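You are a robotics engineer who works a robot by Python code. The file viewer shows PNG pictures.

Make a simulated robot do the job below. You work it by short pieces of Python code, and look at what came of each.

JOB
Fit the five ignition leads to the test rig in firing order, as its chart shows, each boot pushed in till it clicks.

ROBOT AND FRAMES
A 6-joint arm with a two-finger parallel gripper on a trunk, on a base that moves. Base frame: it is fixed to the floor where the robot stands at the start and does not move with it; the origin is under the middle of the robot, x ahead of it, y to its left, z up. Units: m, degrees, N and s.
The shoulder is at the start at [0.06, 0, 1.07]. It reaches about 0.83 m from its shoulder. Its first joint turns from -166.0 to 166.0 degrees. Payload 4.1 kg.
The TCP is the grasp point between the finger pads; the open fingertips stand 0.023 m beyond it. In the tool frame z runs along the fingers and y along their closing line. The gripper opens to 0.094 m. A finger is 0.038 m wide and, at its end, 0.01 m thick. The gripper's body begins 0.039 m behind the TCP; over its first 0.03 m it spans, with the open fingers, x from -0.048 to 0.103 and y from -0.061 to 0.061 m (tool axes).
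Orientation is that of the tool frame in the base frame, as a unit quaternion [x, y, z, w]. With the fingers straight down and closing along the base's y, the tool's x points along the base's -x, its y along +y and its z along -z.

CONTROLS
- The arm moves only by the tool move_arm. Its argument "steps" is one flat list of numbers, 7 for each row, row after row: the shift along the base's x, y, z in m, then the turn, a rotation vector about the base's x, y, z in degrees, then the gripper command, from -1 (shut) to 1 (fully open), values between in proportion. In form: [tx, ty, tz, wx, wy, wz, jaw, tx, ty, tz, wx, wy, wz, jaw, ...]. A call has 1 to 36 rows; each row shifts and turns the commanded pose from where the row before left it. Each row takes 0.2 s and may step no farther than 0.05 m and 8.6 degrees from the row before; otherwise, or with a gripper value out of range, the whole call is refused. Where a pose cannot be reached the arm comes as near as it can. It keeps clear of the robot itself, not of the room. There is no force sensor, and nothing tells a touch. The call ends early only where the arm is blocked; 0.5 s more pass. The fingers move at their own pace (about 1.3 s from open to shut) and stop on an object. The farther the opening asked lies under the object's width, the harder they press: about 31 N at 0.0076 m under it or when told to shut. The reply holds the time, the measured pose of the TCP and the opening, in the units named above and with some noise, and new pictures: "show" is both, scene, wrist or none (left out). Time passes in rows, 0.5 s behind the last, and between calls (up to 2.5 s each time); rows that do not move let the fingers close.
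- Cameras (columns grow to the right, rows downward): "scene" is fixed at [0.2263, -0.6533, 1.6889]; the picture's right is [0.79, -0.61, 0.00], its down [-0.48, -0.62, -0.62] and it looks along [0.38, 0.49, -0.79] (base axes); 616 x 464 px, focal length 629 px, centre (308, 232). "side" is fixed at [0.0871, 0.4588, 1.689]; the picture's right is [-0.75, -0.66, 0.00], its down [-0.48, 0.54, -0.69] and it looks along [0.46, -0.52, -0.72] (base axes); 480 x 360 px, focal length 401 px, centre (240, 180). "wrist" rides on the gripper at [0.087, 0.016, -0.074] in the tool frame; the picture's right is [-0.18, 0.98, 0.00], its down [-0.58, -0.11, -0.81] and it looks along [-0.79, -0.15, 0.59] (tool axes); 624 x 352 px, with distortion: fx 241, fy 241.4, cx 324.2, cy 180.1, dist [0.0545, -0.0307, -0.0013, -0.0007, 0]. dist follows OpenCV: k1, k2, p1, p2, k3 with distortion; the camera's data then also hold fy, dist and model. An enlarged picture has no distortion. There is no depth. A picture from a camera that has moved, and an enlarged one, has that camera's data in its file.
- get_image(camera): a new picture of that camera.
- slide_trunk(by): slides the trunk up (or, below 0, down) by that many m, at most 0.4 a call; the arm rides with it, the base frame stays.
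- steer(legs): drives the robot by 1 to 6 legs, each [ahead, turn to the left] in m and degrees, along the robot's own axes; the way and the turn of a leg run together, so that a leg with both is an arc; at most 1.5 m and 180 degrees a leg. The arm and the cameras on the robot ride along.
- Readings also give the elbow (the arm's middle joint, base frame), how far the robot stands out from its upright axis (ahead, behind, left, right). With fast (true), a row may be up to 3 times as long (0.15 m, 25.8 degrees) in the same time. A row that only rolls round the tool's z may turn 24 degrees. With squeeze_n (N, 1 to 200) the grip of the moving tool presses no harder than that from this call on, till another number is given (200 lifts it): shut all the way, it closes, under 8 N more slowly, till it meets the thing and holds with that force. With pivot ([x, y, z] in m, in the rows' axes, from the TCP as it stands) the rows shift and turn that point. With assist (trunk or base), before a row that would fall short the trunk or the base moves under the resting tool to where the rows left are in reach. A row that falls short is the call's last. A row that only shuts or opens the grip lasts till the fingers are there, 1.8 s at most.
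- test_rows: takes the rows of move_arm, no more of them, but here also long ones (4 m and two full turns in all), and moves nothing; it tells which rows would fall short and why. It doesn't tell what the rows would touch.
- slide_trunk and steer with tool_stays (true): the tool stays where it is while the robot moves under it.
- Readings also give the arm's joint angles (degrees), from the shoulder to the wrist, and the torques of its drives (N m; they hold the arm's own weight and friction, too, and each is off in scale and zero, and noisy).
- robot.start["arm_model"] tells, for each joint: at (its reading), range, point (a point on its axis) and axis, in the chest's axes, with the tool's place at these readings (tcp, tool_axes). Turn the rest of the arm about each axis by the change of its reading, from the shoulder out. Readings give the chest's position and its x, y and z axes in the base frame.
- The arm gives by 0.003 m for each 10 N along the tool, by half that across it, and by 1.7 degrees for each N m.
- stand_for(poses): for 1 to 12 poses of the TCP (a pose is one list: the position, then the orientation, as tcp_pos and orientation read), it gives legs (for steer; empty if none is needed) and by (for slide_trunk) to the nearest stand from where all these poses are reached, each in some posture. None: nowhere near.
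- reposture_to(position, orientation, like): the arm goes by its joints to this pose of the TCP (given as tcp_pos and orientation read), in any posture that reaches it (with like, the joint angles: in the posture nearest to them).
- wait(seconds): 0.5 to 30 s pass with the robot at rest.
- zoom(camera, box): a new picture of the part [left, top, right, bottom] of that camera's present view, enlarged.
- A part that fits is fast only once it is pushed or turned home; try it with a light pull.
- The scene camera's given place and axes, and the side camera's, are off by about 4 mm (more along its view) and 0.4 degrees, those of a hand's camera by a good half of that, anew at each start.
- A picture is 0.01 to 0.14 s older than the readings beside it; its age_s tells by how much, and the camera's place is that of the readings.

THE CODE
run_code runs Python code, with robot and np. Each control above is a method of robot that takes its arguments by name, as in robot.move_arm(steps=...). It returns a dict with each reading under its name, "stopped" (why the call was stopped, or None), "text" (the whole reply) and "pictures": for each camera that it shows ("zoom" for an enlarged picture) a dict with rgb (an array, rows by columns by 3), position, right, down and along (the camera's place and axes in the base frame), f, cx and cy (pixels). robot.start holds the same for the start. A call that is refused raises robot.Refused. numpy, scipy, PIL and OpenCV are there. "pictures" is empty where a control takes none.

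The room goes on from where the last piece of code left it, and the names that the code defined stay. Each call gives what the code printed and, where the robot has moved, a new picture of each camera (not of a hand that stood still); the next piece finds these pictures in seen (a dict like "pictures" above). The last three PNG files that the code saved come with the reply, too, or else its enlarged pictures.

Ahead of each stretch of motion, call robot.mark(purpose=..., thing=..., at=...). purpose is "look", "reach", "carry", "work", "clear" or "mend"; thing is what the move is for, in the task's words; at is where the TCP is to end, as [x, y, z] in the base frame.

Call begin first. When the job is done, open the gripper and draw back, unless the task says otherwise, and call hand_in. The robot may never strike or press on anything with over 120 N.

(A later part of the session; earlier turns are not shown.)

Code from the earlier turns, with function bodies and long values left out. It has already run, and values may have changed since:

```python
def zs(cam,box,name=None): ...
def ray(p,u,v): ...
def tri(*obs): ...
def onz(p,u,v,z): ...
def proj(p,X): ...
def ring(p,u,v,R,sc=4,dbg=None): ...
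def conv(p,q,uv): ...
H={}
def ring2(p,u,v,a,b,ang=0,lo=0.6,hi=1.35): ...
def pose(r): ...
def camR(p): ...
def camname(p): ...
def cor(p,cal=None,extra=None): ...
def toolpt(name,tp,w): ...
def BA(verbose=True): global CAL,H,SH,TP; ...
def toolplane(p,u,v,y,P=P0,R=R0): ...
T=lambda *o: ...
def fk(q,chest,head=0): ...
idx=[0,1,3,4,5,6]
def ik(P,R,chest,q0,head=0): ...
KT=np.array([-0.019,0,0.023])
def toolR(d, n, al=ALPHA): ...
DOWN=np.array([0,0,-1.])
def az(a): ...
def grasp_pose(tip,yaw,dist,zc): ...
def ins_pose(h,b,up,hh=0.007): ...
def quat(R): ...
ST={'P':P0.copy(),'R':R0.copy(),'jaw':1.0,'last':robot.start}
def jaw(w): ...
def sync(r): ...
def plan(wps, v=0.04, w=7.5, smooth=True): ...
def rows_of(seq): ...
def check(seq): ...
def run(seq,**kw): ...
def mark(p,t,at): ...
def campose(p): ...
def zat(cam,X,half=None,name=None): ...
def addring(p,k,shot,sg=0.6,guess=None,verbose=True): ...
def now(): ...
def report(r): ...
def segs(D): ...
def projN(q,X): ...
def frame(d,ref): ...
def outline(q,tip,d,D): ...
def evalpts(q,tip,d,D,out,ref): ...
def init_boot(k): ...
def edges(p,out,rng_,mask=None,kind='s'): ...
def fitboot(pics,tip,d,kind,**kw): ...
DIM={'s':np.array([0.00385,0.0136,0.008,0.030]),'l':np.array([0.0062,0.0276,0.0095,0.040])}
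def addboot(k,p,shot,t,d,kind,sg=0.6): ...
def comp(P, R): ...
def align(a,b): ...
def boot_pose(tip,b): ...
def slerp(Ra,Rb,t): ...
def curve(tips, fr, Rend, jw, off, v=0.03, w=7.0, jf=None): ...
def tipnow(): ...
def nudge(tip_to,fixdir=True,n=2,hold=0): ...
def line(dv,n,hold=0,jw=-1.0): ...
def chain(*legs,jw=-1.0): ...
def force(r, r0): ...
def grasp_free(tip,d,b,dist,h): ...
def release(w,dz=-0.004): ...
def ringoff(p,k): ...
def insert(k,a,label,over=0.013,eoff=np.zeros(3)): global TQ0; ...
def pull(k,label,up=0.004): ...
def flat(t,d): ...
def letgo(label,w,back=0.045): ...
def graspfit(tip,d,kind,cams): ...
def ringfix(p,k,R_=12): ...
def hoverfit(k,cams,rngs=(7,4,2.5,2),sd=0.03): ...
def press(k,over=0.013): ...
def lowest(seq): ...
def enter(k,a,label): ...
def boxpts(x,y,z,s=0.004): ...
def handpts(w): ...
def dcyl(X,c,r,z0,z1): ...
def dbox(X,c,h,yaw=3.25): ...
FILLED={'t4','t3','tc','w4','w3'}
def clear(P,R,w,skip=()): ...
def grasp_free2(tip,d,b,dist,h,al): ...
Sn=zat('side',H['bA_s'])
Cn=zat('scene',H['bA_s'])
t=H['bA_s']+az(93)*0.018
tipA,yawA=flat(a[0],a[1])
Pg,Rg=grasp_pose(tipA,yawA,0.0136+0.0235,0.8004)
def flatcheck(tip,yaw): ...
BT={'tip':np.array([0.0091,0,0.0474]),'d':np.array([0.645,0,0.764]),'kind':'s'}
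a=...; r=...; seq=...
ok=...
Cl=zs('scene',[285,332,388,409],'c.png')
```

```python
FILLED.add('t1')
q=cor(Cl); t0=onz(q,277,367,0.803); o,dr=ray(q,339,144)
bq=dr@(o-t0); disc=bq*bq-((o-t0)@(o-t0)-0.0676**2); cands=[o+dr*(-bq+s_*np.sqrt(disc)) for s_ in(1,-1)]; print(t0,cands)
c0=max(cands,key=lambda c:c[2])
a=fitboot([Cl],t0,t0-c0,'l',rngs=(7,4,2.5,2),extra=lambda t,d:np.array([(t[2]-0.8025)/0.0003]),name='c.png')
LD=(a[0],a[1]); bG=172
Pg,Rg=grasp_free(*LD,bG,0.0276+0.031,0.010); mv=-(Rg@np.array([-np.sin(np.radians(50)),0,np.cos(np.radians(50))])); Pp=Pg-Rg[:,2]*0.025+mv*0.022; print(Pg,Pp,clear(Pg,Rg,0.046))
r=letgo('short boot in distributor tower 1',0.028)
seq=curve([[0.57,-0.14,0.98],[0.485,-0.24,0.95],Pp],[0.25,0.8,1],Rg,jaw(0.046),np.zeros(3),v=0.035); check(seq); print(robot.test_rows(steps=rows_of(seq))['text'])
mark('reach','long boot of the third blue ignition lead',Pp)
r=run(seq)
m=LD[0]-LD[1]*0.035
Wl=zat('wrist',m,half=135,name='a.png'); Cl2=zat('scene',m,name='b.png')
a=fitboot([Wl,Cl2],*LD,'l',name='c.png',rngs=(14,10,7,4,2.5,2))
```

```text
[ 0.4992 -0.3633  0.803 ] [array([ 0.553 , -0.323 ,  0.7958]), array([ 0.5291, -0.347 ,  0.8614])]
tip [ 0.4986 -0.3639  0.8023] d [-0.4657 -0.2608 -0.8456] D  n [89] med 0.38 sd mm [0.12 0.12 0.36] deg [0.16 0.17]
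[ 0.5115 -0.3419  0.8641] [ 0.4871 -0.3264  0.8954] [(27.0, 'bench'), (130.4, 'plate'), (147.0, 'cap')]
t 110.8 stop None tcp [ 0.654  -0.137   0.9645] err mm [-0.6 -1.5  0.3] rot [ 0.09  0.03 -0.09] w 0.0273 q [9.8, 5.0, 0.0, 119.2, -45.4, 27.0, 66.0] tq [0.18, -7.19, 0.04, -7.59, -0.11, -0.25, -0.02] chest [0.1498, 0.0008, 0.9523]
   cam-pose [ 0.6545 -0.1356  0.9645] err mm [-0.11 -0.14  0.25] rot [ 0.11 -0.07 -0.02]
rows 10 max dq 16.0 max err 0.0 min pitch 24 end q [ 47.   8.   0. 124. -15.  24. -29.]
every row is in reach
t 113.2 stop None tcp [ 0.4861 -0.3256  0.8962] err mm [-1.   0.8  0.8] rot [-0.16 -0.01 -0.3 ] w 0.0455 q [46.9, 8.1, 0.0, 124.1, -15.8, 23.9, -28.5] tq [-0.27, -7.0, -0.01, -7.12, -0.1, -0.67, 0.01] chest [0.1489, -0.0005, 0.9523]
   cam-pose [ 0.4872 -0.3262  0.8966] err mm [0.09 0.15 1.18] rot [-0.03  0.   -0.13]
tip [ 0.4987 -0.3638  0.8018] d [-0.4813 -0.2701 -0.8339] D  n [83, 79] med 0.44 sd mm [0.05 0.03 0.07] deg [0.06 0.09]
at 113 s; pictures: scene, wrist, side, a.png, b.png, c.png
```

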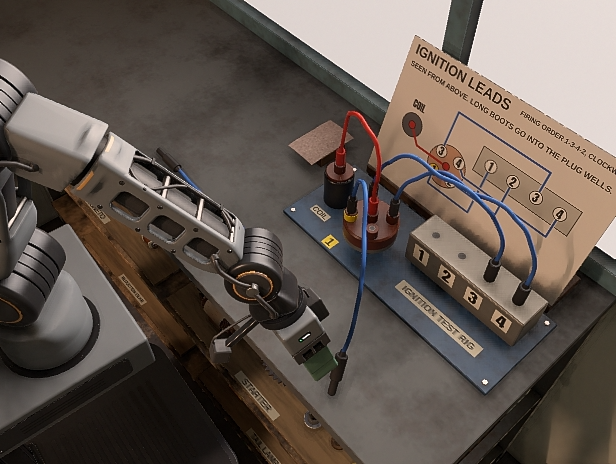

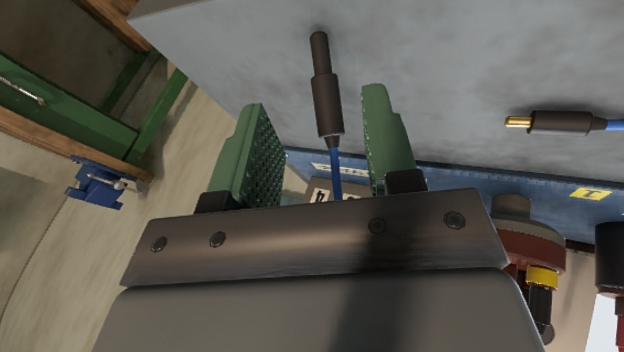

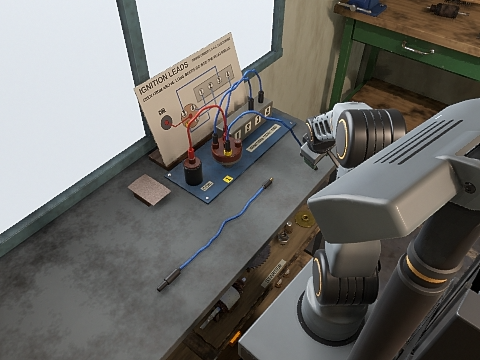

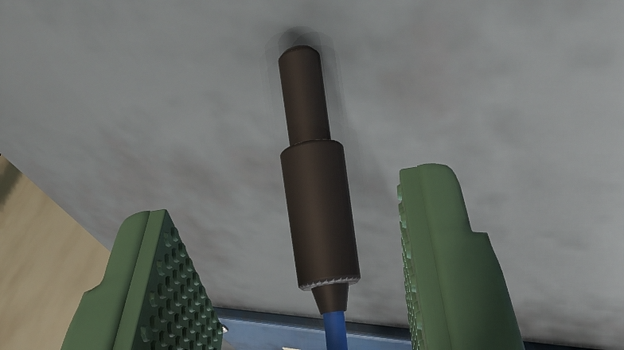

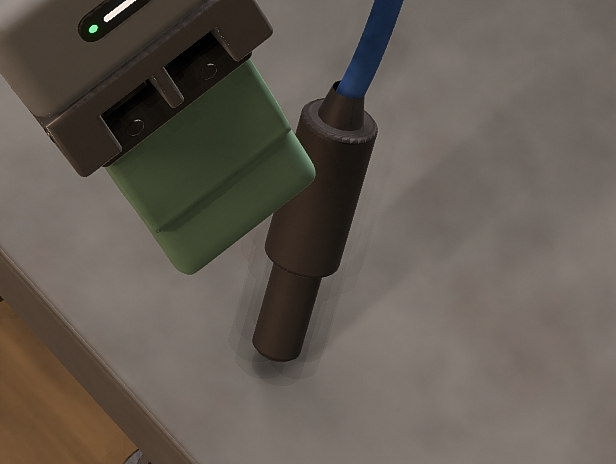

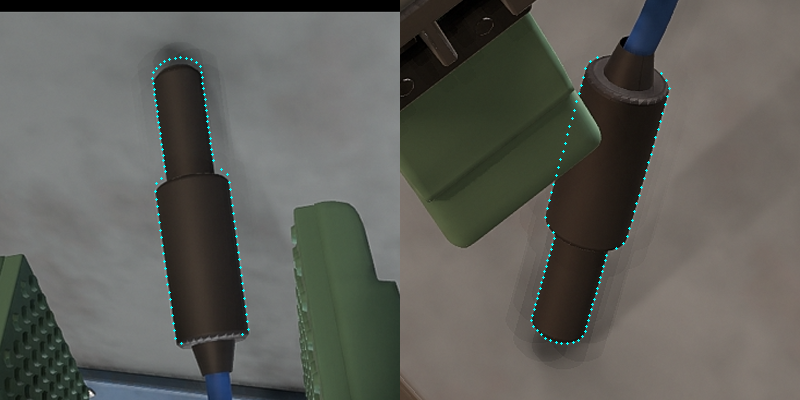

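```python
LD=(a[0],a[1])
Ca=zs('scene',[335,120,555,310],'a.png'); Sa=zs('side',[185,60,305,170],'b.png')
def blue(p):
    f=p['rgb'].astype(float); return (f[...,2]>1.45*f[...,0])&(f[...,2]>70)
def carve(y,pics):
    xs,zz=np.meshgrid(np.arange(0.66,0.88,0.002),np.arange(0.93,1.12,0.002)); X=np.c_[xs.ravel(),np.full(xs.size,y),zz.ravel()]; ok=np.ones(len(X),bool)
    for p in pics:
        U=np.round(projN(cor(p),X)-.5).astype(int); m=blue(p); h,w=m.shape; ins=(U[:,0]>=0)&(U[:,0]<w)&(U[:,1]>=0)&(U[:,1]<h); v=np.zeros(len(X),bool); v[ins]=m[U[ins,1],U[ins,0]]; ok&=v
    from scipy.ndimage import label
    L,n=label(ok.reshape(xs.shape)); return [(round(xs[L==i].mean(),3),round(zz[L==i].mean(),3),int((L==i).sum())) for i in range(1,n+1) if (L==i).sum()>=4]
for y in(-0.22,-0.25,-0.28,-0.31,-0.334,-0.36): print(y,[tuple(float(v) for v in c) for c in carve(y,[Ca,Sa])])
```

```text
-0.22 [(0.825, 0.946, 4.0), (0.748, 0.964, 12.0), (0.778, 0.964, 17.0), (0.786, 0.995, 5.0), (0.668, 1.017, 22.0), (0.753, 1.029, 22.0), (0.731, 1.041, 15.0)]
-0.25 [(0.817, 0.963, 5.0), (0.764, 1.022, 99.0), (0.76, 1.01, 17.0), (0.727, 1.066, 31.0), (0.682, 1.087, 12.0)]
-0.28 [(0.849, 0.934, 4.0), (0.777, 1.015, 189.0), (0.791, 1.009, 7.0), (0.708, 1.063, 10.0), (0.724, 1.072, 17.0), (0.693, 1.109, 15.0)]
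-0.31 [(0.818, 0.971, 154.0), (0.858, 0.942, 9.0), (0.849, 0.952, 8.0), (0.81, 0.967, 4.0), (0.767, 1.033, 126.0), (0.724, 1.083, 42.0)]
-0.334 [(0.839, 0.941, 43.0), (0.809, 0.981, 30.0), (0.811, 0.995, 27.0), (0.793, 1.002, 4.0), (0.776, 1.026, 72.0), (0.739, 1.067, 31.0)]
-0.36 [(0.864, 0.931, 4.0), (0.869, 0.935, 7.0), (0.844, 0.96, 51.0), (0.788, 1.021, 95.0), (0.753, 1.048, 11.0)]
at 113 s; pictures: a.png, b.png
```

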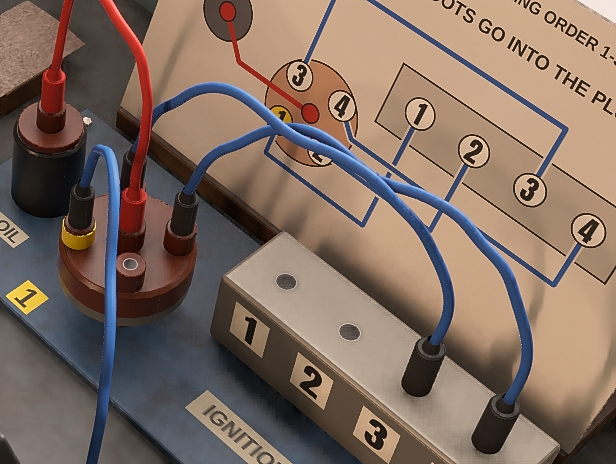

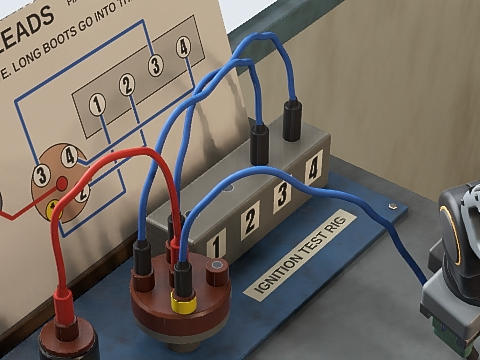

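```python
Pg,Rg=grasp_free(*LD,bG,0.0276+0.031,0.010)
mark('reach','long boot of the third blue ignition lead',Pg)
seq=plan([(Pg,Rg,jaw(0.046),0.015)]); seq+=[(Pg,Rg,-1.0)]
r=run(seq)
P,R=now(); t_=R.T@(LD[0]-P); d_=R.T@LD[1]; print(t_,d_); t_[1]=0.0; d_[1]=0.0; BT={'tip':t_,'d':d_/np.linalg.norm(d_),'kind':'l'}
if 0.016<r['grip_width']<0.0195:
    tgt=H['w1']+[0,0,0.007]; Pe,Re=boot_pose(tgt,200)
    seq=curve([[0.51,-0.362,0.835],[0.63,-0.338,0.885],[0.745,-0.296,0.889],tgt+[-0.008,-0.003,0.004],tgt+[0,0,0.001],tgt],[0.1,0.7,1,1,1,1],Re,-1.0,BT['tip'],v=0.028); check(seq)
    print([clear(p,R_,0.018)[0] for p,R_,j in seq[-8:]])
    mark('carry','long boot of the third blue ignition lead to plug well 1',Pe)
    r=run(seq); TQ0=r['joint torques']
    a,pics=hoverfit('w1',['side'])
```

```text
t 115.1 stop None tcp [ 0.5131 -0.3416  0.8626] err mm [ 0.4 -0.6 -0.4] rot [-0.09 -0.09 -0.35] w 0.0173 q [45.0, 16.6, 0.0, 119.6, -24.0, 20.9, -18.6] tq [-0.04, -8.61, -0.21, -6.81, -0.06, -0.49, -0.01] chest [0.1492, -0.0007, 0.9523]
   cam-pose [ 0.5134 -0.3408  0.8634] err mm [0.62 0.2  0.33] rot [ 0.06 -0.1  -0.26]
[ 0.027  -0.0003  0.0617] [ 0.6426 -0.0032  0.7662]
rows 14 max dq 14.4 max err 0.0 min pitch 24 end q [ 36.  40.   0.  71.  42.  52. -77.]
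[(96.6, 'Tt2'), (86.5, 'Tt2'), (78.2, 'Tt2'), (64.6, 'Bt4'), (52.4, 'Bt4'), (45.2, 'Bt4'), (40.8, 'Bt4'), (40.5, 'Bt4')]
t 118.2 stop None tcp [ 0.7656 -0.2848  0.9481] err mm [-1.2  0.7  1.3] rot [-0.16  0.07 -0.08] w 0.0173 q [35.5, 39.5, 0.0, 71.3, 41.9, 52.2, -77.0] tq [-0.07, -13.47, -0.26, -7.7, 0.56, -0.24, -0.02] chest [0.1492, -0.0008, 0.9523]
   cam-pose [ 0.7661 -0.2846  0.9471] err mm [-0.71  0.89  0.31] rot [-0.11  0.05 -0.02]
wrist ring score 87.1 px [ 6.6 -6. ] mm [-0.2   1.27 -0.91]
side ring score 46.4 px [-0. -0.] mm [0. 0. 0.]
tip [ 0.7843 -0.2796  0.8836] d [-0.0028  0.0016 -1.    ] D  n [56, 55] med 0.38 sd mm [0.09 0.04 0.06] deg [0.09 0.22]
in hand [ 0.0267 -0.0001  0.0616] [0.6431 0.004  0.7658] was [0.027  0.     0.0617] [0.6426 0.     0.7662]
offset mm [-0.3962 -0.568   8.4461] dir [-0.0028  0.0016 -1.    ]
at 118 s; pictures: scene, wrist, side, a.png, b.png, c.png
```

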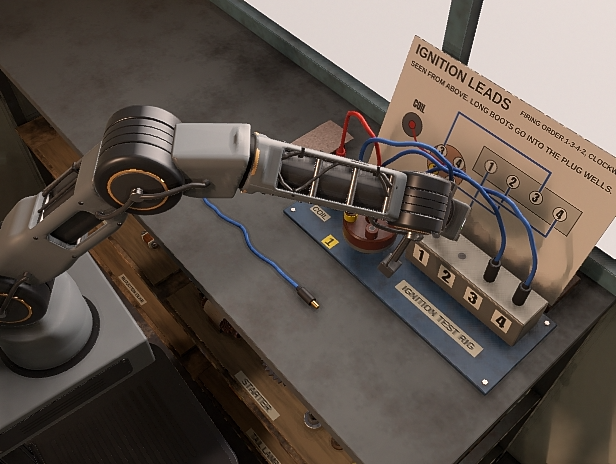

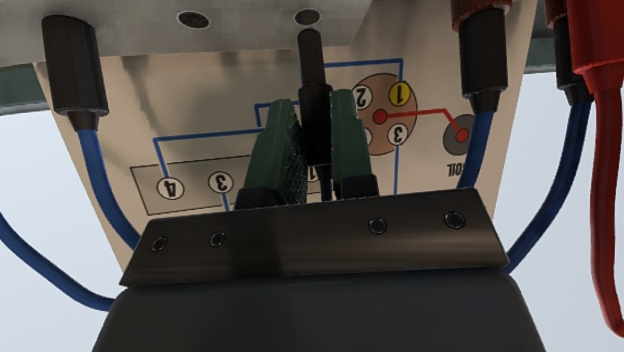

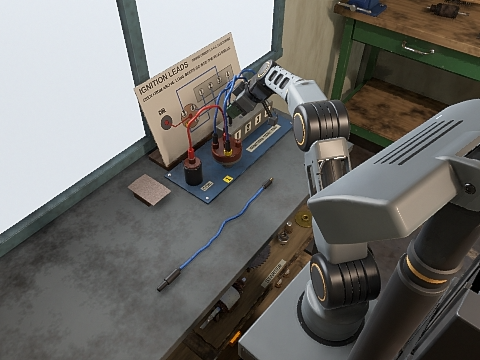

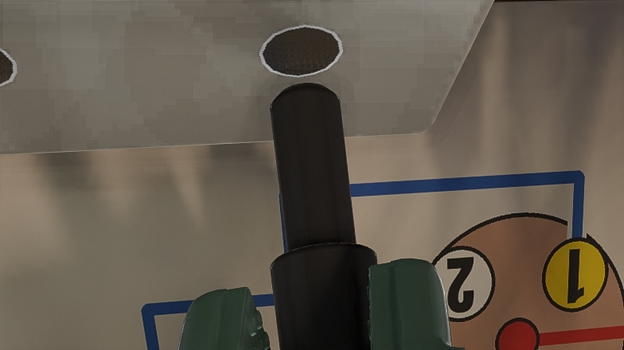

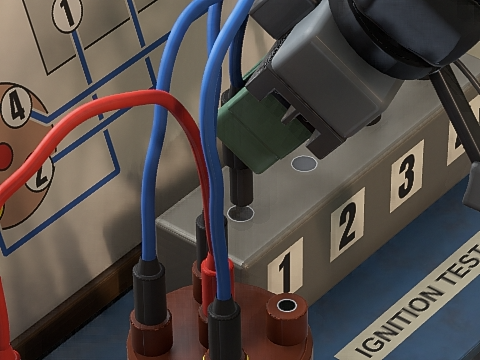

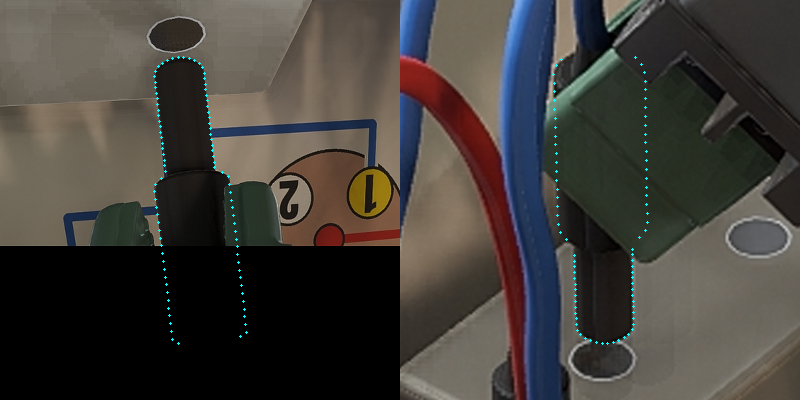

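```python
def enter(k,a,label,bias=np.zeros(3)):
    P,R=now(); BT['tip']=R.T@(a[0]-P); BT['d']=R.T@a[1]; L=DIM[BT['kind']][1]+0.0002
    mark('work',label,H[k]+[0,0,-L]-R@BT['tip'])
    s1=nudge(H[k]+bias+[0,0,0.003],fixdir=np.degrees(np.arccos(-a[1][2]))>1.5,n=1); Pn,Rn,_=s1[-1]
    r=run(s1+[(Pn+[0,0,-z],Rn,-1.0) for z in(0.0015,0.0055,0.0095)])
    t,d=tipnow(); F=force(r,TQ0); print('entered',(t-H[k])*1e3,F)
    return (t-H[k])[2]<-0.0032
ok=enter('w1',a,'push the long boot into plug well 1',bias=np.array([0.0003,0,0]))
if ok: ok=press('w1'); print(ok)
if ok: pull('w1','light pull on the boot in plug well 1',up=0.005)
else: zat('wrist',H['w1'],half=52,name='b.png')
```

```text
t 119.3 stop None tcp [ 0.7663 -0.2847  0.9359] err mm [-1.2  0.2  4. ] rot [-0.39 -0.45 -0.2 ] w 0.0173 q [35.6, 40.0, 0.0, 72.7, 43.5, 50.4, -79.3] tq [0.35, -9.74, -0.2, -4.57, -0.12, 0.29, 0.03] chest [0.1487, -0.0005, 0.9525]
   cam-pose [ 0.7669 -0.2852  0.936 ] err mm [-0.63 -0.23  4.1 ] rot [-0.32 -0.63  0.05]
entered [ 1.125  -1.3332 -2.5053] [-2.7431  0.6457 -5.6286]
at 119 s; pictures: scene, wrist, side, b.png
```

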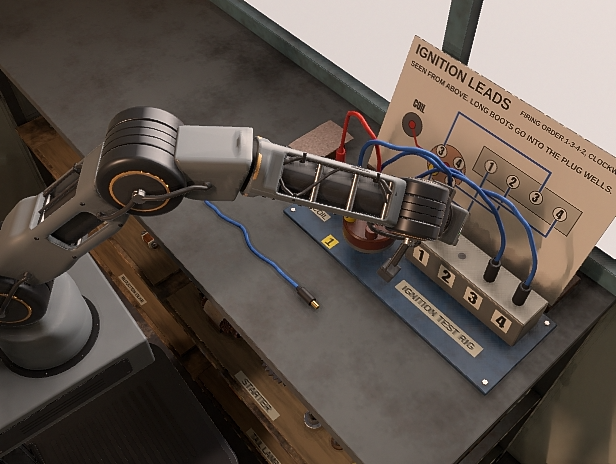

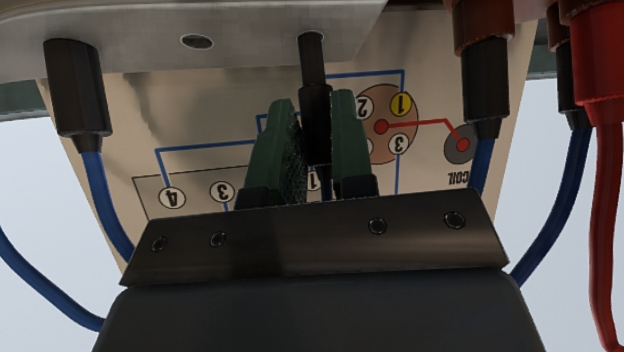

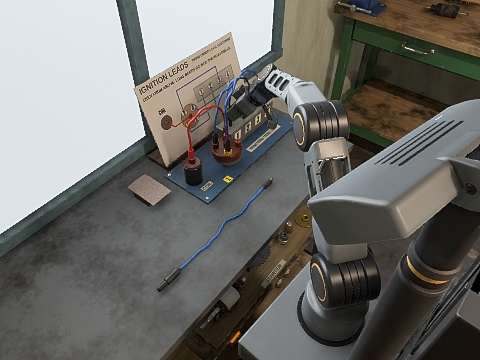

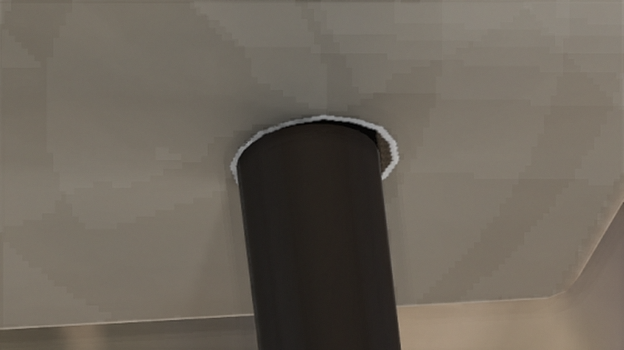

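```python
a,pics=hoverfit('w1',['side'],rngs=(7,4,2.5,2))
```

```text
wrist ring score 38.7 px [ 1.4 -5.2] mm [-0.01  0.35 -0.88]
side ring score 29.4 px [-0.   0.2] mm [-0.05  0.06 -0.07]
tip [ 0.785  -0.2796  0.8741] d [ 0.0214 -0.0015 -0.9998] D  n [50, 51] med 0.52 sd mm [0.1  0.04 0.09] deg [0.12 0.25]
in hand [ 0.0262 -0.      0.0601] [0.634  0.0004 0.7733] was [ 0.0263 -0.0014  0.0608] [0.6431 0.004  0.7658]
offset mm [ 0.3098 -0.5572 -1.042 ] dir [ 0.0214 -0.0015 -0.9998]
at 119 s; pictures: a.png, b.png, c.png
```

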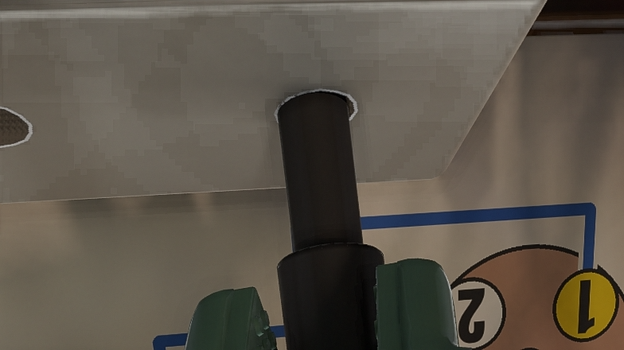

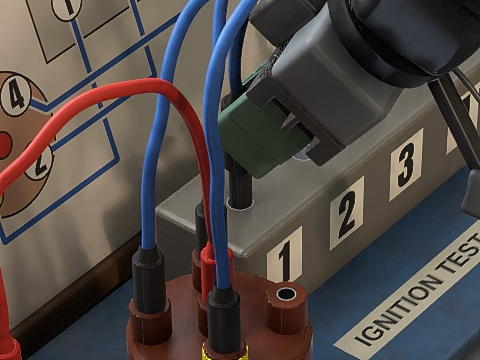

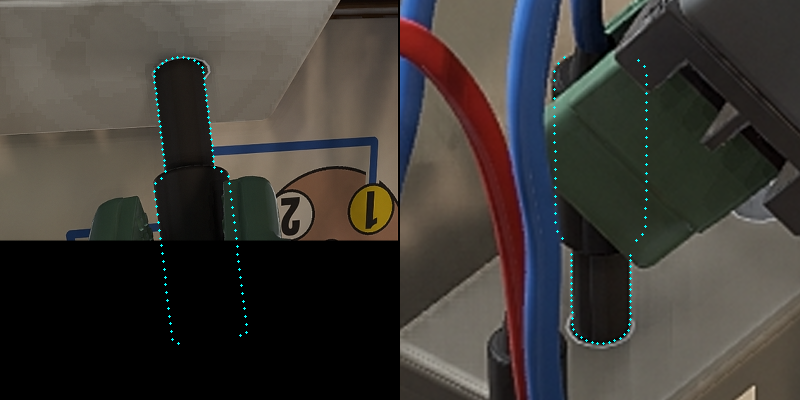

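```python
def ease(k,a,gain=1.8):
    P,R=now(); BT['tip']=R.T@(a[0]-P); off=(H[k]-a[0])*[1,1,0]
    r=run(chain((off*gain,1),([0,0,-0.003],1)))
    t,d=tipnow(); print('eased',(t-H[k])*1e3,force(r,TQ0)); return (t-H[k])[2]<-0.004
ok=ease('w1',a)
if ok: ok=press('w1'); print(ok)
if ok: pull('w1','light pull on the boot in plug well 1',up=0.005)
else: zat('wrist',H['w1'],half=52,name='b.png')
```

```text
t 119.9 stop None tcp [ 0.7659 -0.2837  0.9309] err mm [-1.   0.2  2. ] rot [-0.2  -0.3  -0.12] w 0.0173 q [35.5, 40.3, 0.0, 73.2, 43.7, 50.1, -79.6] tq [0.36, -12.7, -0.2, -7.19, 0.2, 0.21, -0.02] chest [0.1497, 0.0012, 0.9512]
   cam-pose [ 0.7669 -0.2845  0.93  ] err mm [-0.02 -0.57  1.14] rot [-0.24 -0.28 -0.07]
eased [-0.0139  0.1567 -7.1088] [-1.5246  0.0202 -0.8785]
t 121.5 stop None tcp [ 0.766  -0.2853  0.9121] err mm [-0.9 -1.4 15.7] rot [ 0.01 -0.89 -0.08] w 0.0173 q [35.7, 41.9, 0.0, 74.3, 46.1, 48.1, -82.8] tq [1.5, -2.71, 0.18, 0.51, -1.41, -0.2, -0.09] chest [0.1474, 0.0003, 0.9529]
   cam-pose [ 0.7673 -0.2842  0.9105] err mm [ 0.37 -0.25 14.09] rot [-0.07 -0.89 -0.06]
pressed [  1.0373   0.6571 -26.4379] [ -4.4109  -0.6582 -16.939 ]
True
t 122.5 stop None tcp [ 0.7671 -0.2838  0.9111] err mm [ 0.2  0.1 -3.3] rot [-0.12  0.08 -0.18] w 0.0173 q [35.5, 41.5, 0.0, 74.1, 44.8, 48.7, -81.4] tq [0.93, -16.66, -0.25, -9.18, 0.54, 0.23, 0.06] chest [0.1501, -0.0007, 0.952]
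   cam-pose [ 0.7673 -0.2849  0.9119] err mm [ 0.31 -0.99 -2.49] rot [-0.04 -0.02  0.08]
pulled [  0.0297   0.0023 -25.2921] [-3.6787  0.0362  5.6863]
at 123 s; pictures: scene, wrist, side, a.png, b.png
```

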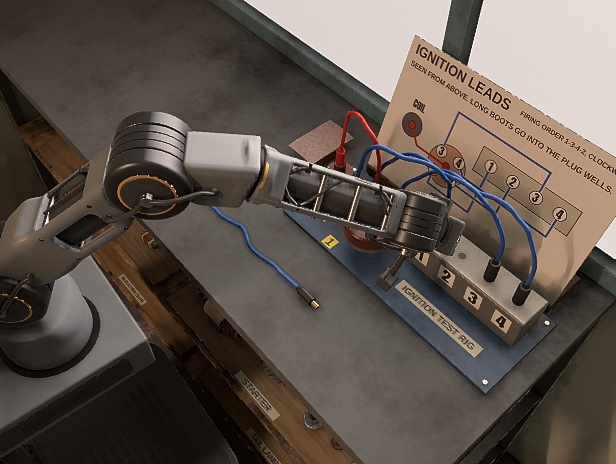

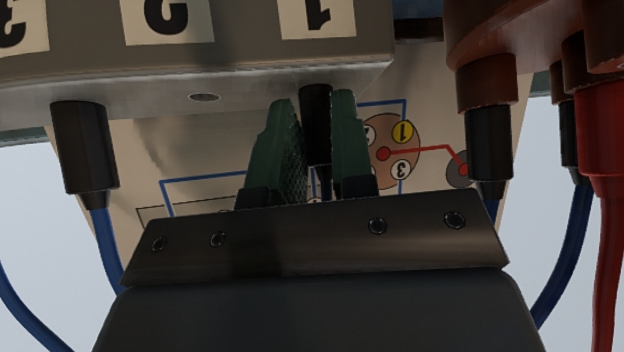

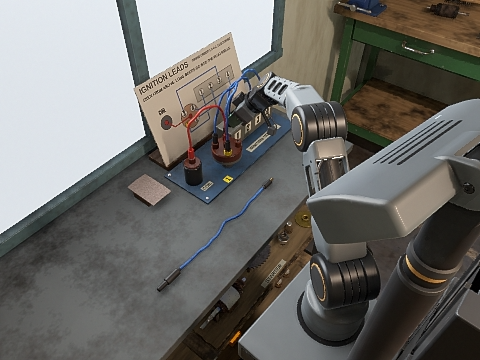

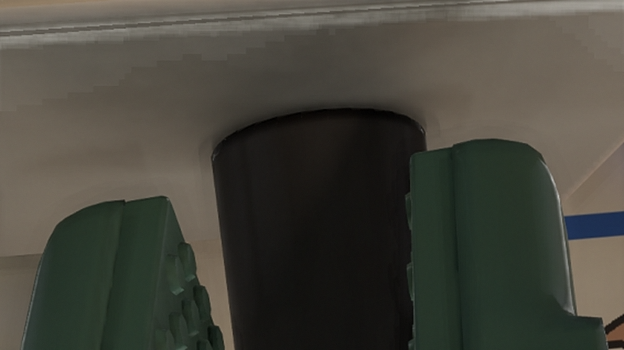

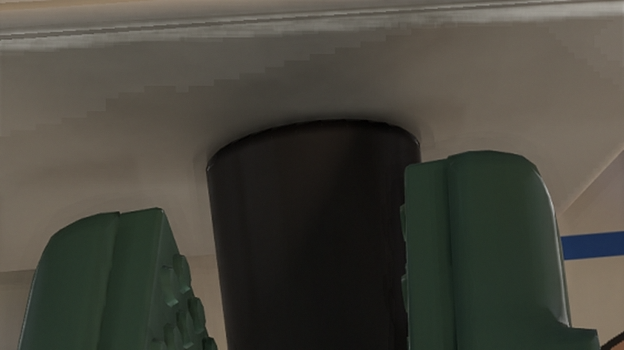

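```python
Wz=zs('wrist',[30,40,380,237],'a.png')
sh,_=ringfix(Wz,'w2',12); p0=dict(Wz); p0['position']=p0['position']-sh
for k in('w1','w3'):
    t0=H[k]+[0,0,-0.0276]
    a=fitboot([p0],t0,DOWN,'l',masks=[lambda o:o[0]==1],rngs=(6,4,2.5,2),sd=0.01,extra=lambda t,d,t0=t0:(t-d*0.0276-t0)[:2]/0.0003,name='c.png' if k=='w1' else 'b.png'); print(k,(a[0]-H[k])*1e3)
```

```text
wrist ring score 57.4 px [1.2 2.6] mm [-0.09  0.23  0.76]
tip [ 0.7847 -0.2783  0.8472] d [-0.0009  0.0181 -0.9998] D  n [19] med 0.53 sd mm [0.41 0.24 0.17] deg [0.34 0.57]
w1 [  0.0296   0.7162 -27.9598]
tip [ 0.7905 -0.3888  0.8471] d [-0.0252  0.0007 -0.9997] D  n [42] med 0.16 sd mm [0.51 0.32 0.09] deg [0.42 0.67]
w3 [ -0.4151   0.0982 -28.1237]
at 123 s; pictures: a.png, c.png, b.png
```

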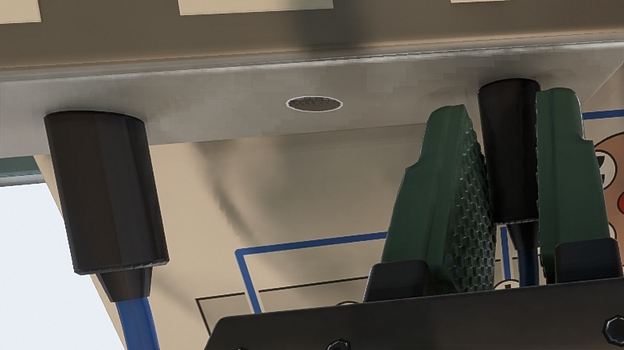

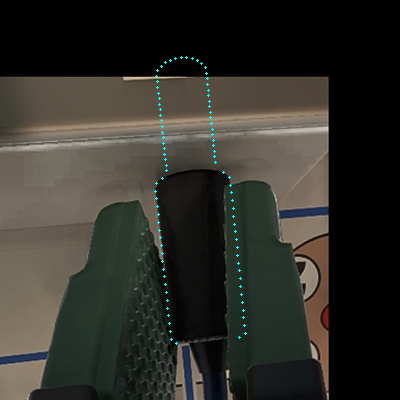

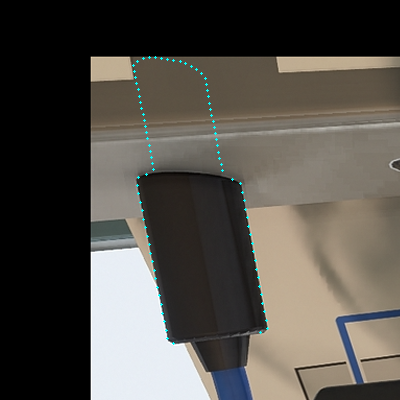

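```python
FILLED.add('w1')
Sn=zat('side',H['bC_s']); Cn=zat('scene',H['bC_s'])
t=H['bC_s']+az(-86)*0.018; a=fitboot([Cn,Sn],t,az(-86),'s',rngs=(4,2.5,2))
tipC,yawC=flat(a[0],a[1]); print(tipC,yawC)
def letgo2(label,w,b,back=0.05,up=0.022):
    P_=ST['P']+[0,0,-0.004]; v=az(b)*back+[0,0,up]; mark('clear',label,P_+v)
    return run(release(w)+[(P_+v*f,ST['R'],jaw(w)) for f in(0.25,1.0) ] if np.linalg.norm(v)*0.75<0.049 else None)
r=letgo2('long boot in plug well 1',0.033,200)
Pg,Rg=grasp_pose(tipC,yawC,0.0136+0.0235,0.8004)
seq=curve([[0.65,-0.305,0.945],[0.58,-0.24,0.925],Pg+[0.0,0,0.035],Pg+[0,0,0.008],Pg+[0,0,0.002],Pg],[0.15,0.7,1,1,1,1],Rg,jaw(0.036),np.zeros(3),v=0.04); check(seq)
print([clear(p,R_,0.036)[0] for p,R_,j in seq])
mark('reach','short boot of the fourth blue ignition lead',Pg)
r=run(seq)
ih=flatcheck(tipC,yawC)
Ca=zs('scene',[335,120,555,310],'b.png')
```

```text
tip [ 0.5733 -0.2375  0.807 ] d [ 0.0516 -0.9987  0.001 ] D  n [86, 77] med 0.28 sd mm [0.07 0.05 0.13] deg [0.35 0.34]
[ 0.5733 -0.2375  0.808 ] -87.04320481493563
t 124.0 stop None tcp [ 0.7188 -0.3017  0.9349] err mm [-1.2 -0.7  2.5] rot [-0.13 -0.07 -0.07] w 0.0321 q [40.0, 35.0, 0.0, 81.2, 45.6, 51.0, -85.6] tq [-0.04, -12.0, -0.29, -7.58, 0.39, 0.04, 0.05] chest [0.1497, -0.0004, 0.9524]
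   cam-pose [ 0.7199 -0.3003  0.9341] err mm [-0.04  0.7   1.76] rot [-0.08 -0.1  -0.08]
rows 20 max dq 9.6 max err 0.0 min pitch 43 end q [  9.  25.   0. 126. -77.  50. -38.]
[(48.5, 'Tt2'), (54.7, 'Tt2'), (62.4, 'Tt2'), (69.5, 'Tt2'), (76.7, 'Tt2'), (82.4, 'Tt2'), (83.3, 'Tt2'), (81.0, 'Tt2'), (78.1, 'Tt2'), (75.6, 'Bt1'), (67.9, 'Bt1'), (63.7, 'Bt1'), (63.7, 'Bt1'), (61.2, 'cap'), (60.4, 'cap'), (57.5, 'bench'), (42.0, 'bench'), (14.0, 'bench'), (2.9, 'bench'), (0.4, 'bench')]
t 128.2 stop None tcp [ 0.5714 -0.1946  0.8311] err mm [0.3 0.4 1.4] rot [-0.04 -0.19  0.08] w 0.0354 q [9.4, 24.4, 0.0, 126.3, -77.3, 49.9, -38.3] tq [0.34, -8.33, -0.23, -5.61, -0.39, 0.77, -0.01] chest [0.1497, -0.0008, 0.9526]
   cam-pose [ 0.571  -0.1959  0.8316] err mm [-0.17 -0.86  1.84] rot [ 0.08 -0.13  0.02]
tip [ 0.5727 -0.2375  0.8061] d [ 0.0558 -0.9984 -0.0012] D  n [89] med 0.77 sd mm [0.07 0.09 0.28] deg [0.17 0.24]
[0.0073 0.0005 0.0483] [ 0.6428 -0.004   0.766 ] K [ 0.5713 -0.2013  0.8022]
at 128 s; pictures: scene, wrist, side, a.png, c.png, b.png
```

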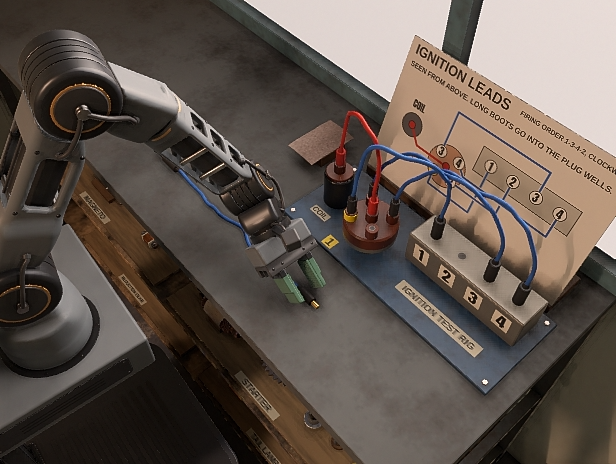

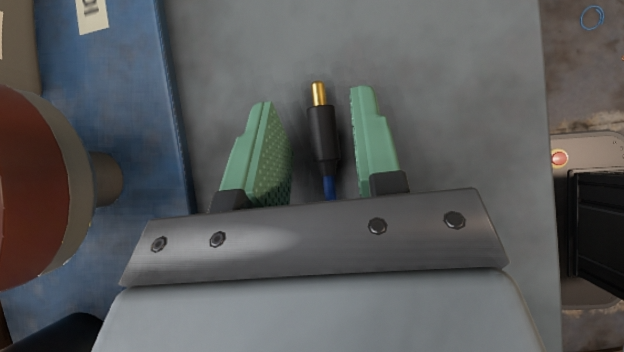

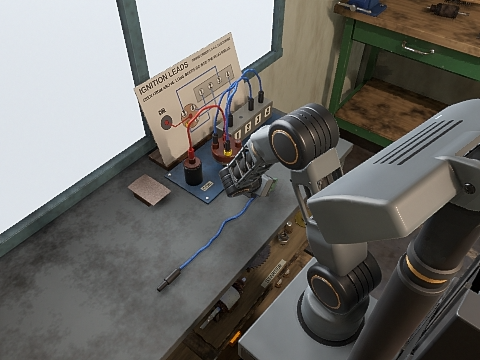

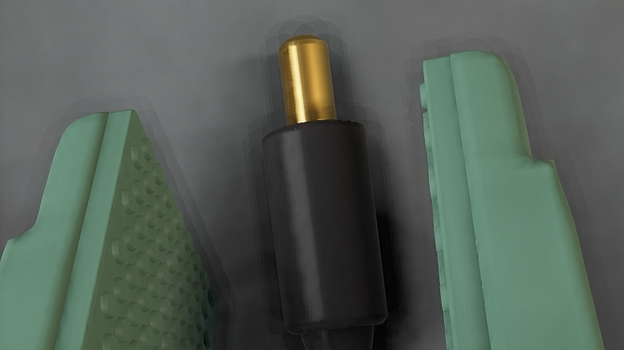

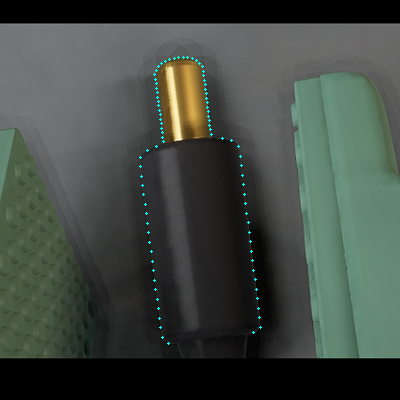

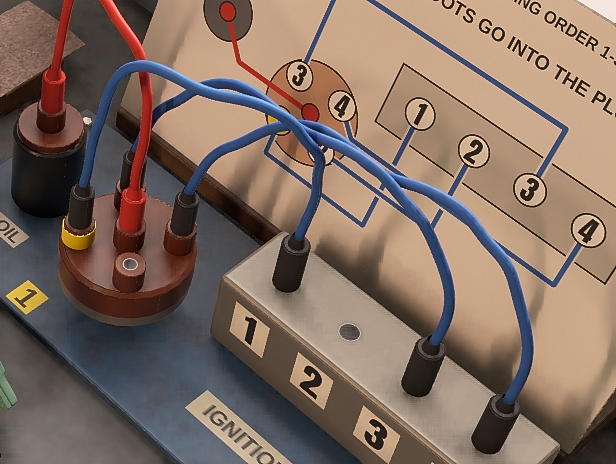

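```python
Pc=ST['P']+[0,0,-0.0014]
r=run([(Pc,ST['R'],jaw(0.036)),(Pc,ST['R'],-1.0)])
BT={'tip':np.array([0.0086,0,0.0473]),'d':np.array([0.643,0,0.766]),'kind':'s'}
if 0.012<r['grip_width']<0.0165:
    tgt=H['t2']+[0,0,0.006]; Pe,Re=boot_pose(tgt,250); print(clear(Pe-[0,0,0.02],Re,0.028))
    seq=curve([[0.574,-0.238,0.845],[0.595,-0.245,0.905],[0.665,-0.238,0.922],tgt+[-0.004,-0.004,0.008],tgt+[0,0,0.002],tgt],[0.05,0.6,0.97,1,1,1],Re,-1.0,BT['tip'],v=0.025); check(seq)
    print([clear(p,R_,0.014)[0] for p,R_,j in seq])
    mark('carry','short boot of the fourth blue ignition lead to distributor tower 2',Pe)
    r=run(seq); TQ0=r['joint torques']
    a,pics=hoverfit('t2',['side'])
```

```text
t 129.1 stop None tcp [ 0.571  -0.1954  0.8328] err mm [-0.1 -0.4  4.5] rot [-0.04 -0.19  0.08] w 0.0137 q [9.5, 24.5, 0.0, 126.2, -77.5, 49.9, -38.1] tq [0.16, -9.03, -0.18, -5.51, -0.32, 0.89, -0.02] chest [0.1497, -0.0008, 0.9526]
   cam-pose [ 0.5711 -0.1954  0.8314] err mm [-0.01 -0.33  3.05] rot [ 0.15 -0.16 -0.  ]
[(11.3, 'Tt2'), (16.4, 'Bt4'), (16.4, 'cap')]
rows 17 max dq 12.1 max err 0.0 min pitch 46 end q [  38.   41.    0.   69.   38.   86. -117.]
[(27.9, 'bench'), (47.5, 'bench'), (61.7, 'cap'), (63.6, 'Bt1'), (60.9, 'Bt1'), (63.3, 'Bt1'), (70.6, 'Bt1'), (75.9, 'cap'), (77.8, 'cap'), (76.4, 'Tt2'), (71.7, 'Tt2'), (66.4, 'Tt2'), (60.5, 'Tt2'), (53.4, 'Btc'), (32.4, 'Btc'), (19.9, 'Btc'), (18.6, 'Btc')]
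t 132.9 stop None tcp [ 0.6877 -0.2391  0.9504] err mm [-1.   1.2  2.4] rot [-0.12  0.01 -0.2 ] w 0.0136 q [38.2, 40.3, 0.0, 69.6, 37.8, 85.6, -116.3] tq [-0.15, -13.25, -0.07, -7.3, 0.51, 0.49, 0.02] chest [0.1497, -0.0008, 0.9526]
   cam-pose [ 0.6875 -0.2404  0.9507] err mm [-1.16 -0.15  2.73] rot [-0.02 -0.02 -0.16]
wrist ring score 76.7 px [10.  9.] mm [-0.99  0.47  1.25]
side ring score 74.0 px [-0. -0.] mm [0. 0. 0.]
tip [ 0.6972 -0.2191  0.908 ] d [ 0.0111 -0.0164 -0.9998] D  n [53, 57] med 0.3 sd mm [0.05 0.08 0.04] deg [0.26 0.2 ]
in hand [ 0.0087 -0.0006  0.0468] [ 0.6515 -0.0157  0.7585] was [0.0086 0.     0.0473] [0.643 0.    0.766]
offset mm [ 0.3277 -1.2678  7.8026] dir [ 0.0111 -0.0164 -0.9998]
at 133 s; pictures: scene, wrist, side, a.png, b.png, c.png
```

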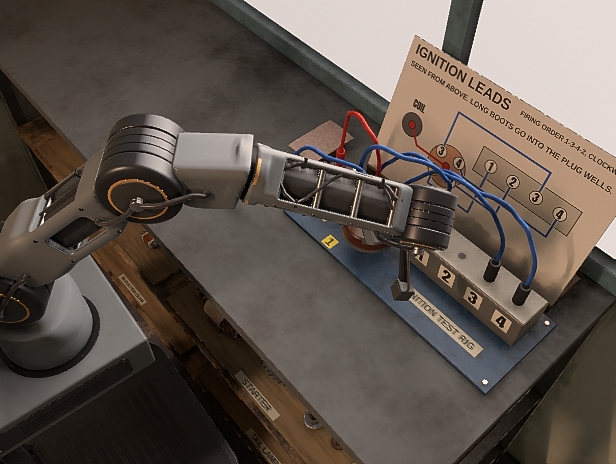

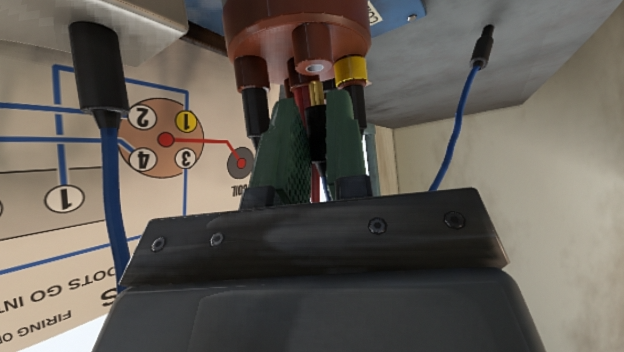

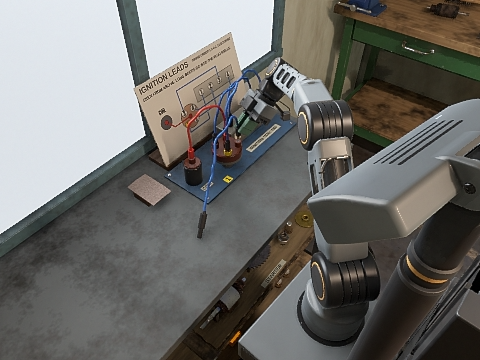

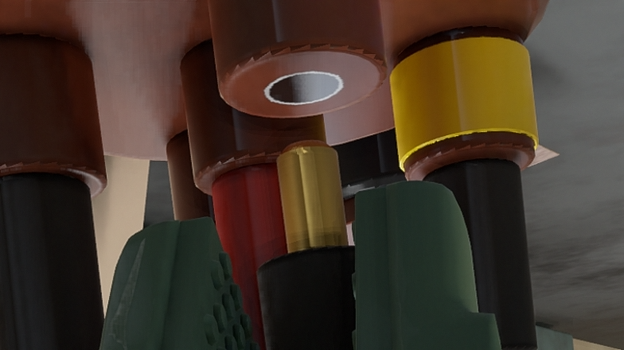

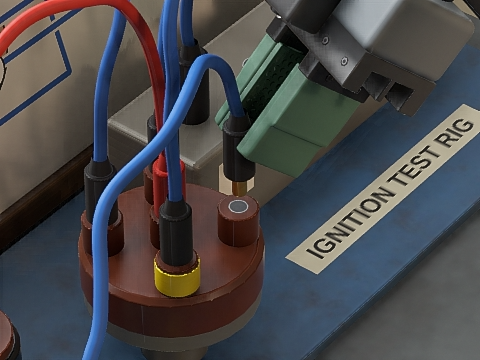

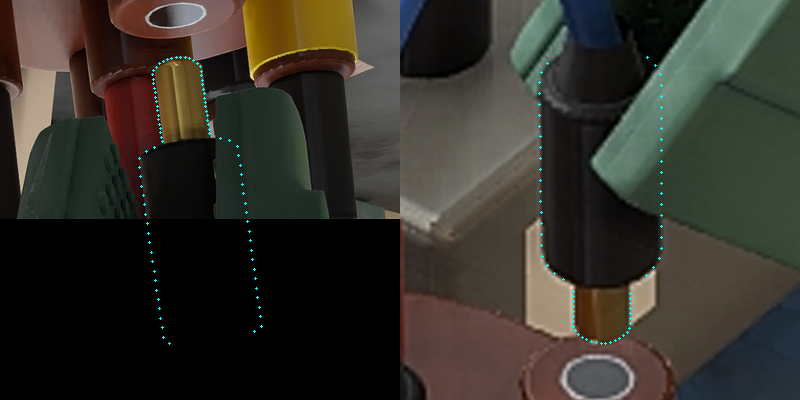

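```python
ST['P'],ST['R']=now()
ok=enter('t2',a,'push the short boot into distributor tower 2')
if ok: ok=press('t2'); print(ok)
if ok: pull('t2','light pull on the boot in tower 2',up=0.0045)
else: zat('wrist',H['t2'],half=52,name='b.png')
Sl=zs('side',[165,195,245,255],'c.png')
```

```text
t 134.2 stop None tcp [ 0.6874 -0.2384  0.9373] err mm [0.2 0.7 0.9] rot [ 0.2  -0.34 -0.16] w 0.0136 q [38.2, 41.0, 0.0, 70.8, 38.2, 84.3, -117.6] tq [1.03, -11.48, -0.15, -6.09, 0.05, -0.13, -0.02] chest [0.1495, -0.0007, 0.9527]
   cam-pose [ 0.6878 -0.2396  0.9374] err mm [ 0.56 -0.43  0.96] rot [ 0.23 -0.36  0.04]
entered [ 0.8087 -0.2452 -5.3967] [-0.7051 -1.8955 -3.7279]
t 135.5 stop None tcp [ 0.687  -0.2392  0.9286] err mm [-0.2 -0.1 12.5] rot [ 0.82 -0.84 -0.04] w 0.0136 q [38.4, 42.0, 0.0, 71.3, 39.0, 83.4, -118.9] tq [0.82, -2.16, -0.23, -0.06, -2.19, -1.97, -0.09] chest [0.1477, 0.0006, 0.953]
   cam-pose [ 0.6874 -0.2403  0.9268] err mm [ 0.21 -1.12 10.69] rot [ 0.9  -0.85 -0.05]
pressed [  0.8558  -0.4611 -15.6197] [ -0.8243  -1.4413 -22.4822]
True
t 136.6 stop None tcp [ 0.6869 -0.2382  0.928 ] err mm [-0.3  0.9 -5.6] rot [-0.24  0.11 -0.2 ] w 0.0136 q [38.0, 41.3, 0.0, 71.5, 37.8, 83.3, -117.9] tq [-0.15, -16.35, -0.25, -9.12, 1.16, 0.99, 0.04] chest [0.1495, 0.0001, 0.9519]
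   cam-pose [ 0.6876 -0.2394  0.9287] err mm [ 0.37 -0.3  -4.91] rot [-0.39  0.34  0.09]
pulled [  0.0817  -0.5739 -14.4116] [-0.1194  0.0117  6.1124]
at 137 s; pictures: scene, wrist, side, a.png, b.png, c.png
```

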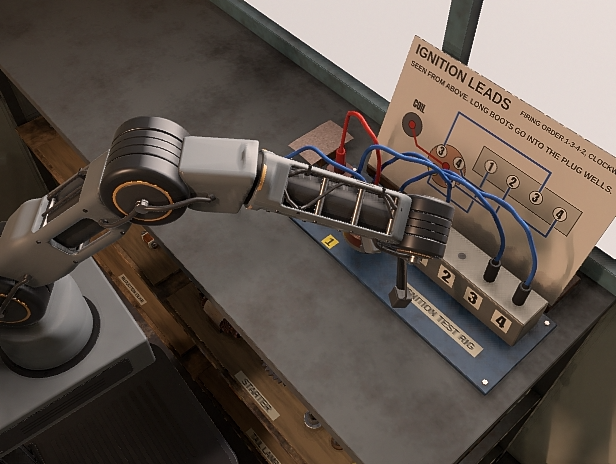

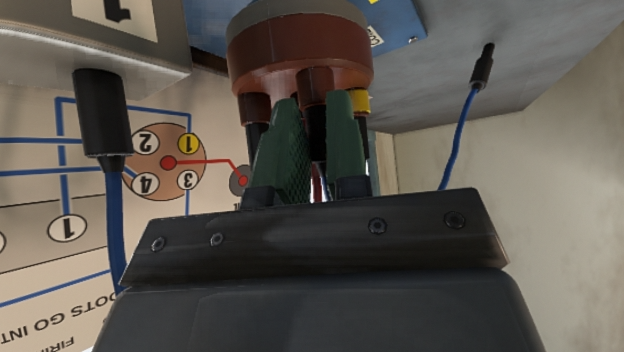

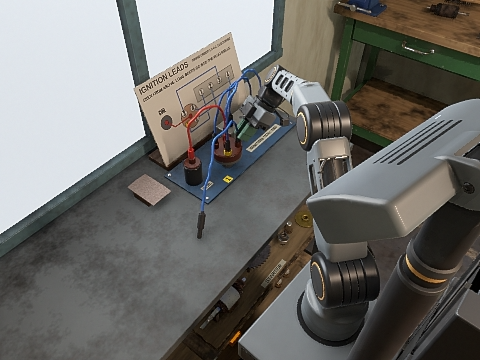

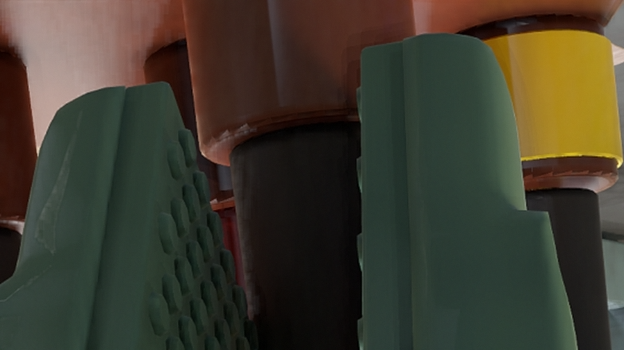

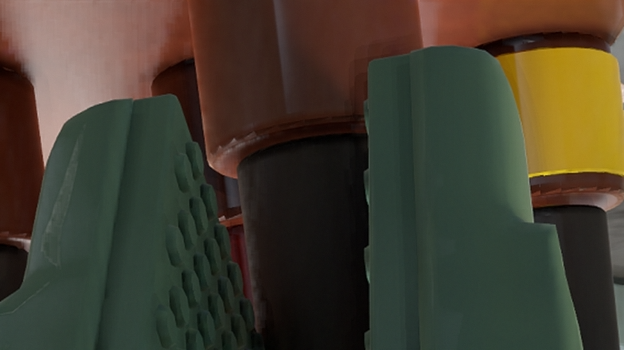

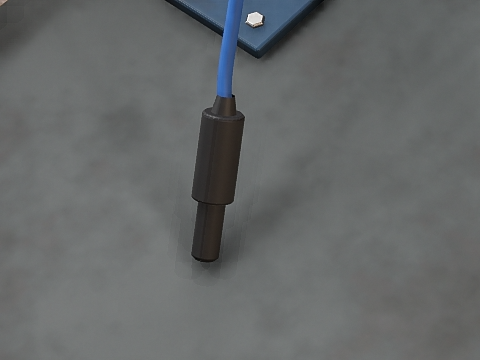

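```python
FILLED.add('t2')
Wl=zs('wrist',[420,35,545,106],'a.png')
wn=robot.get_image(camera='wrist')['pictures']['wrist']
t0,e=T((Sl,205,256),(wn,490,46)); c0,e2=T((Sl,224,115),(wn,478,84)); print(t0,e,c0,e2,np.linalg.norm(t0-c0))
a=fitboot([Sl,Wl],t0,t0-c0,'l',name='c.png',rngs=(10,7,4,2.5,2)); LD=(a[0],a[1])
ch=np.array(ST['last']['chest position'])
for b in(50,65,80,95,110):
    Pg,Rg=grasp_free(*LD,b,0.0276+0.031,0.010); q,e=ik(Pg,Rg,ch,[0,40,0,80,-30,60,60]); print(b,clear(Pg,Rg,0.046),np.round(q[idx]),round(e,1))
for b in(195,205,215):
    P_,R_=ins_pose(H['w2'],b,0.031,0.010); q,e=ik(P_,R_,ch,[30,50,0,60,40,60,-80]); print(b,clear(P_,R_,0.033),np.round(q[idx]),round(e,1))
```

```text
[0.5851 0.0625 0.8041] [0.0012606548337196217, 0.001260654833719488] [0.6039 0.0272 0.8557] [0.0011791779496951888, 0.0011791779496951398] 0.06529926166554878
tip [0.5842 0.0655 0.8031] d [-0.2902  0.5378 -0.7916] D  n [84, 82] med 0.3 sd mm [0.03 0.09 0.05] deg [0.1  0.05]
50 [(14.4, 'bench'), (44.9, 'paper'), (54.2, 'plate')] [ -5.  43.  84.   3.  97. 125.] 0.0
65 [(18.7, 'bench'), (59.2, 'plate'), (73.0, 'paper')] [ -7.  38.  89.  -1.  89. 117.] 0.0
80 [(24.2, 'bench'), (64.6, 'plate'), (87.6, 'paper')] [ -8.  32.  96.  -3.  80. 107.] 0.0
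95 [(30.8, 'bench'), (71.3, 'plate'), (98.8, 'coil')] [ -9.  25. 104.  -5.  68.  96.] 0.0
110 [(38.0, 'bench'), (80.7, 'plate'), (107.6, 'coil')] [ -9.  18. 113.  -5.  54.  81.] 0.0
195 [(6.6, 'block'), (10.9, 'Bw3'), (15.0, 'Bw1')] [ 39.  47.  64.  42.  51. -77.] 0.0
205 [(6.6, 'block'), (8.1, 'Bw3'), (17.2, 'Bw1')] [ 40.  52.  55.  42.  61. -83.] 0.0
215 [(3.8, 'Bw3'), (6.6, 'block'), (18.3, 'Bw1')] [ 41.  59.  43.  41.  72. -87.] 0.0
at 137 s; pictures: a.png, c.png
```

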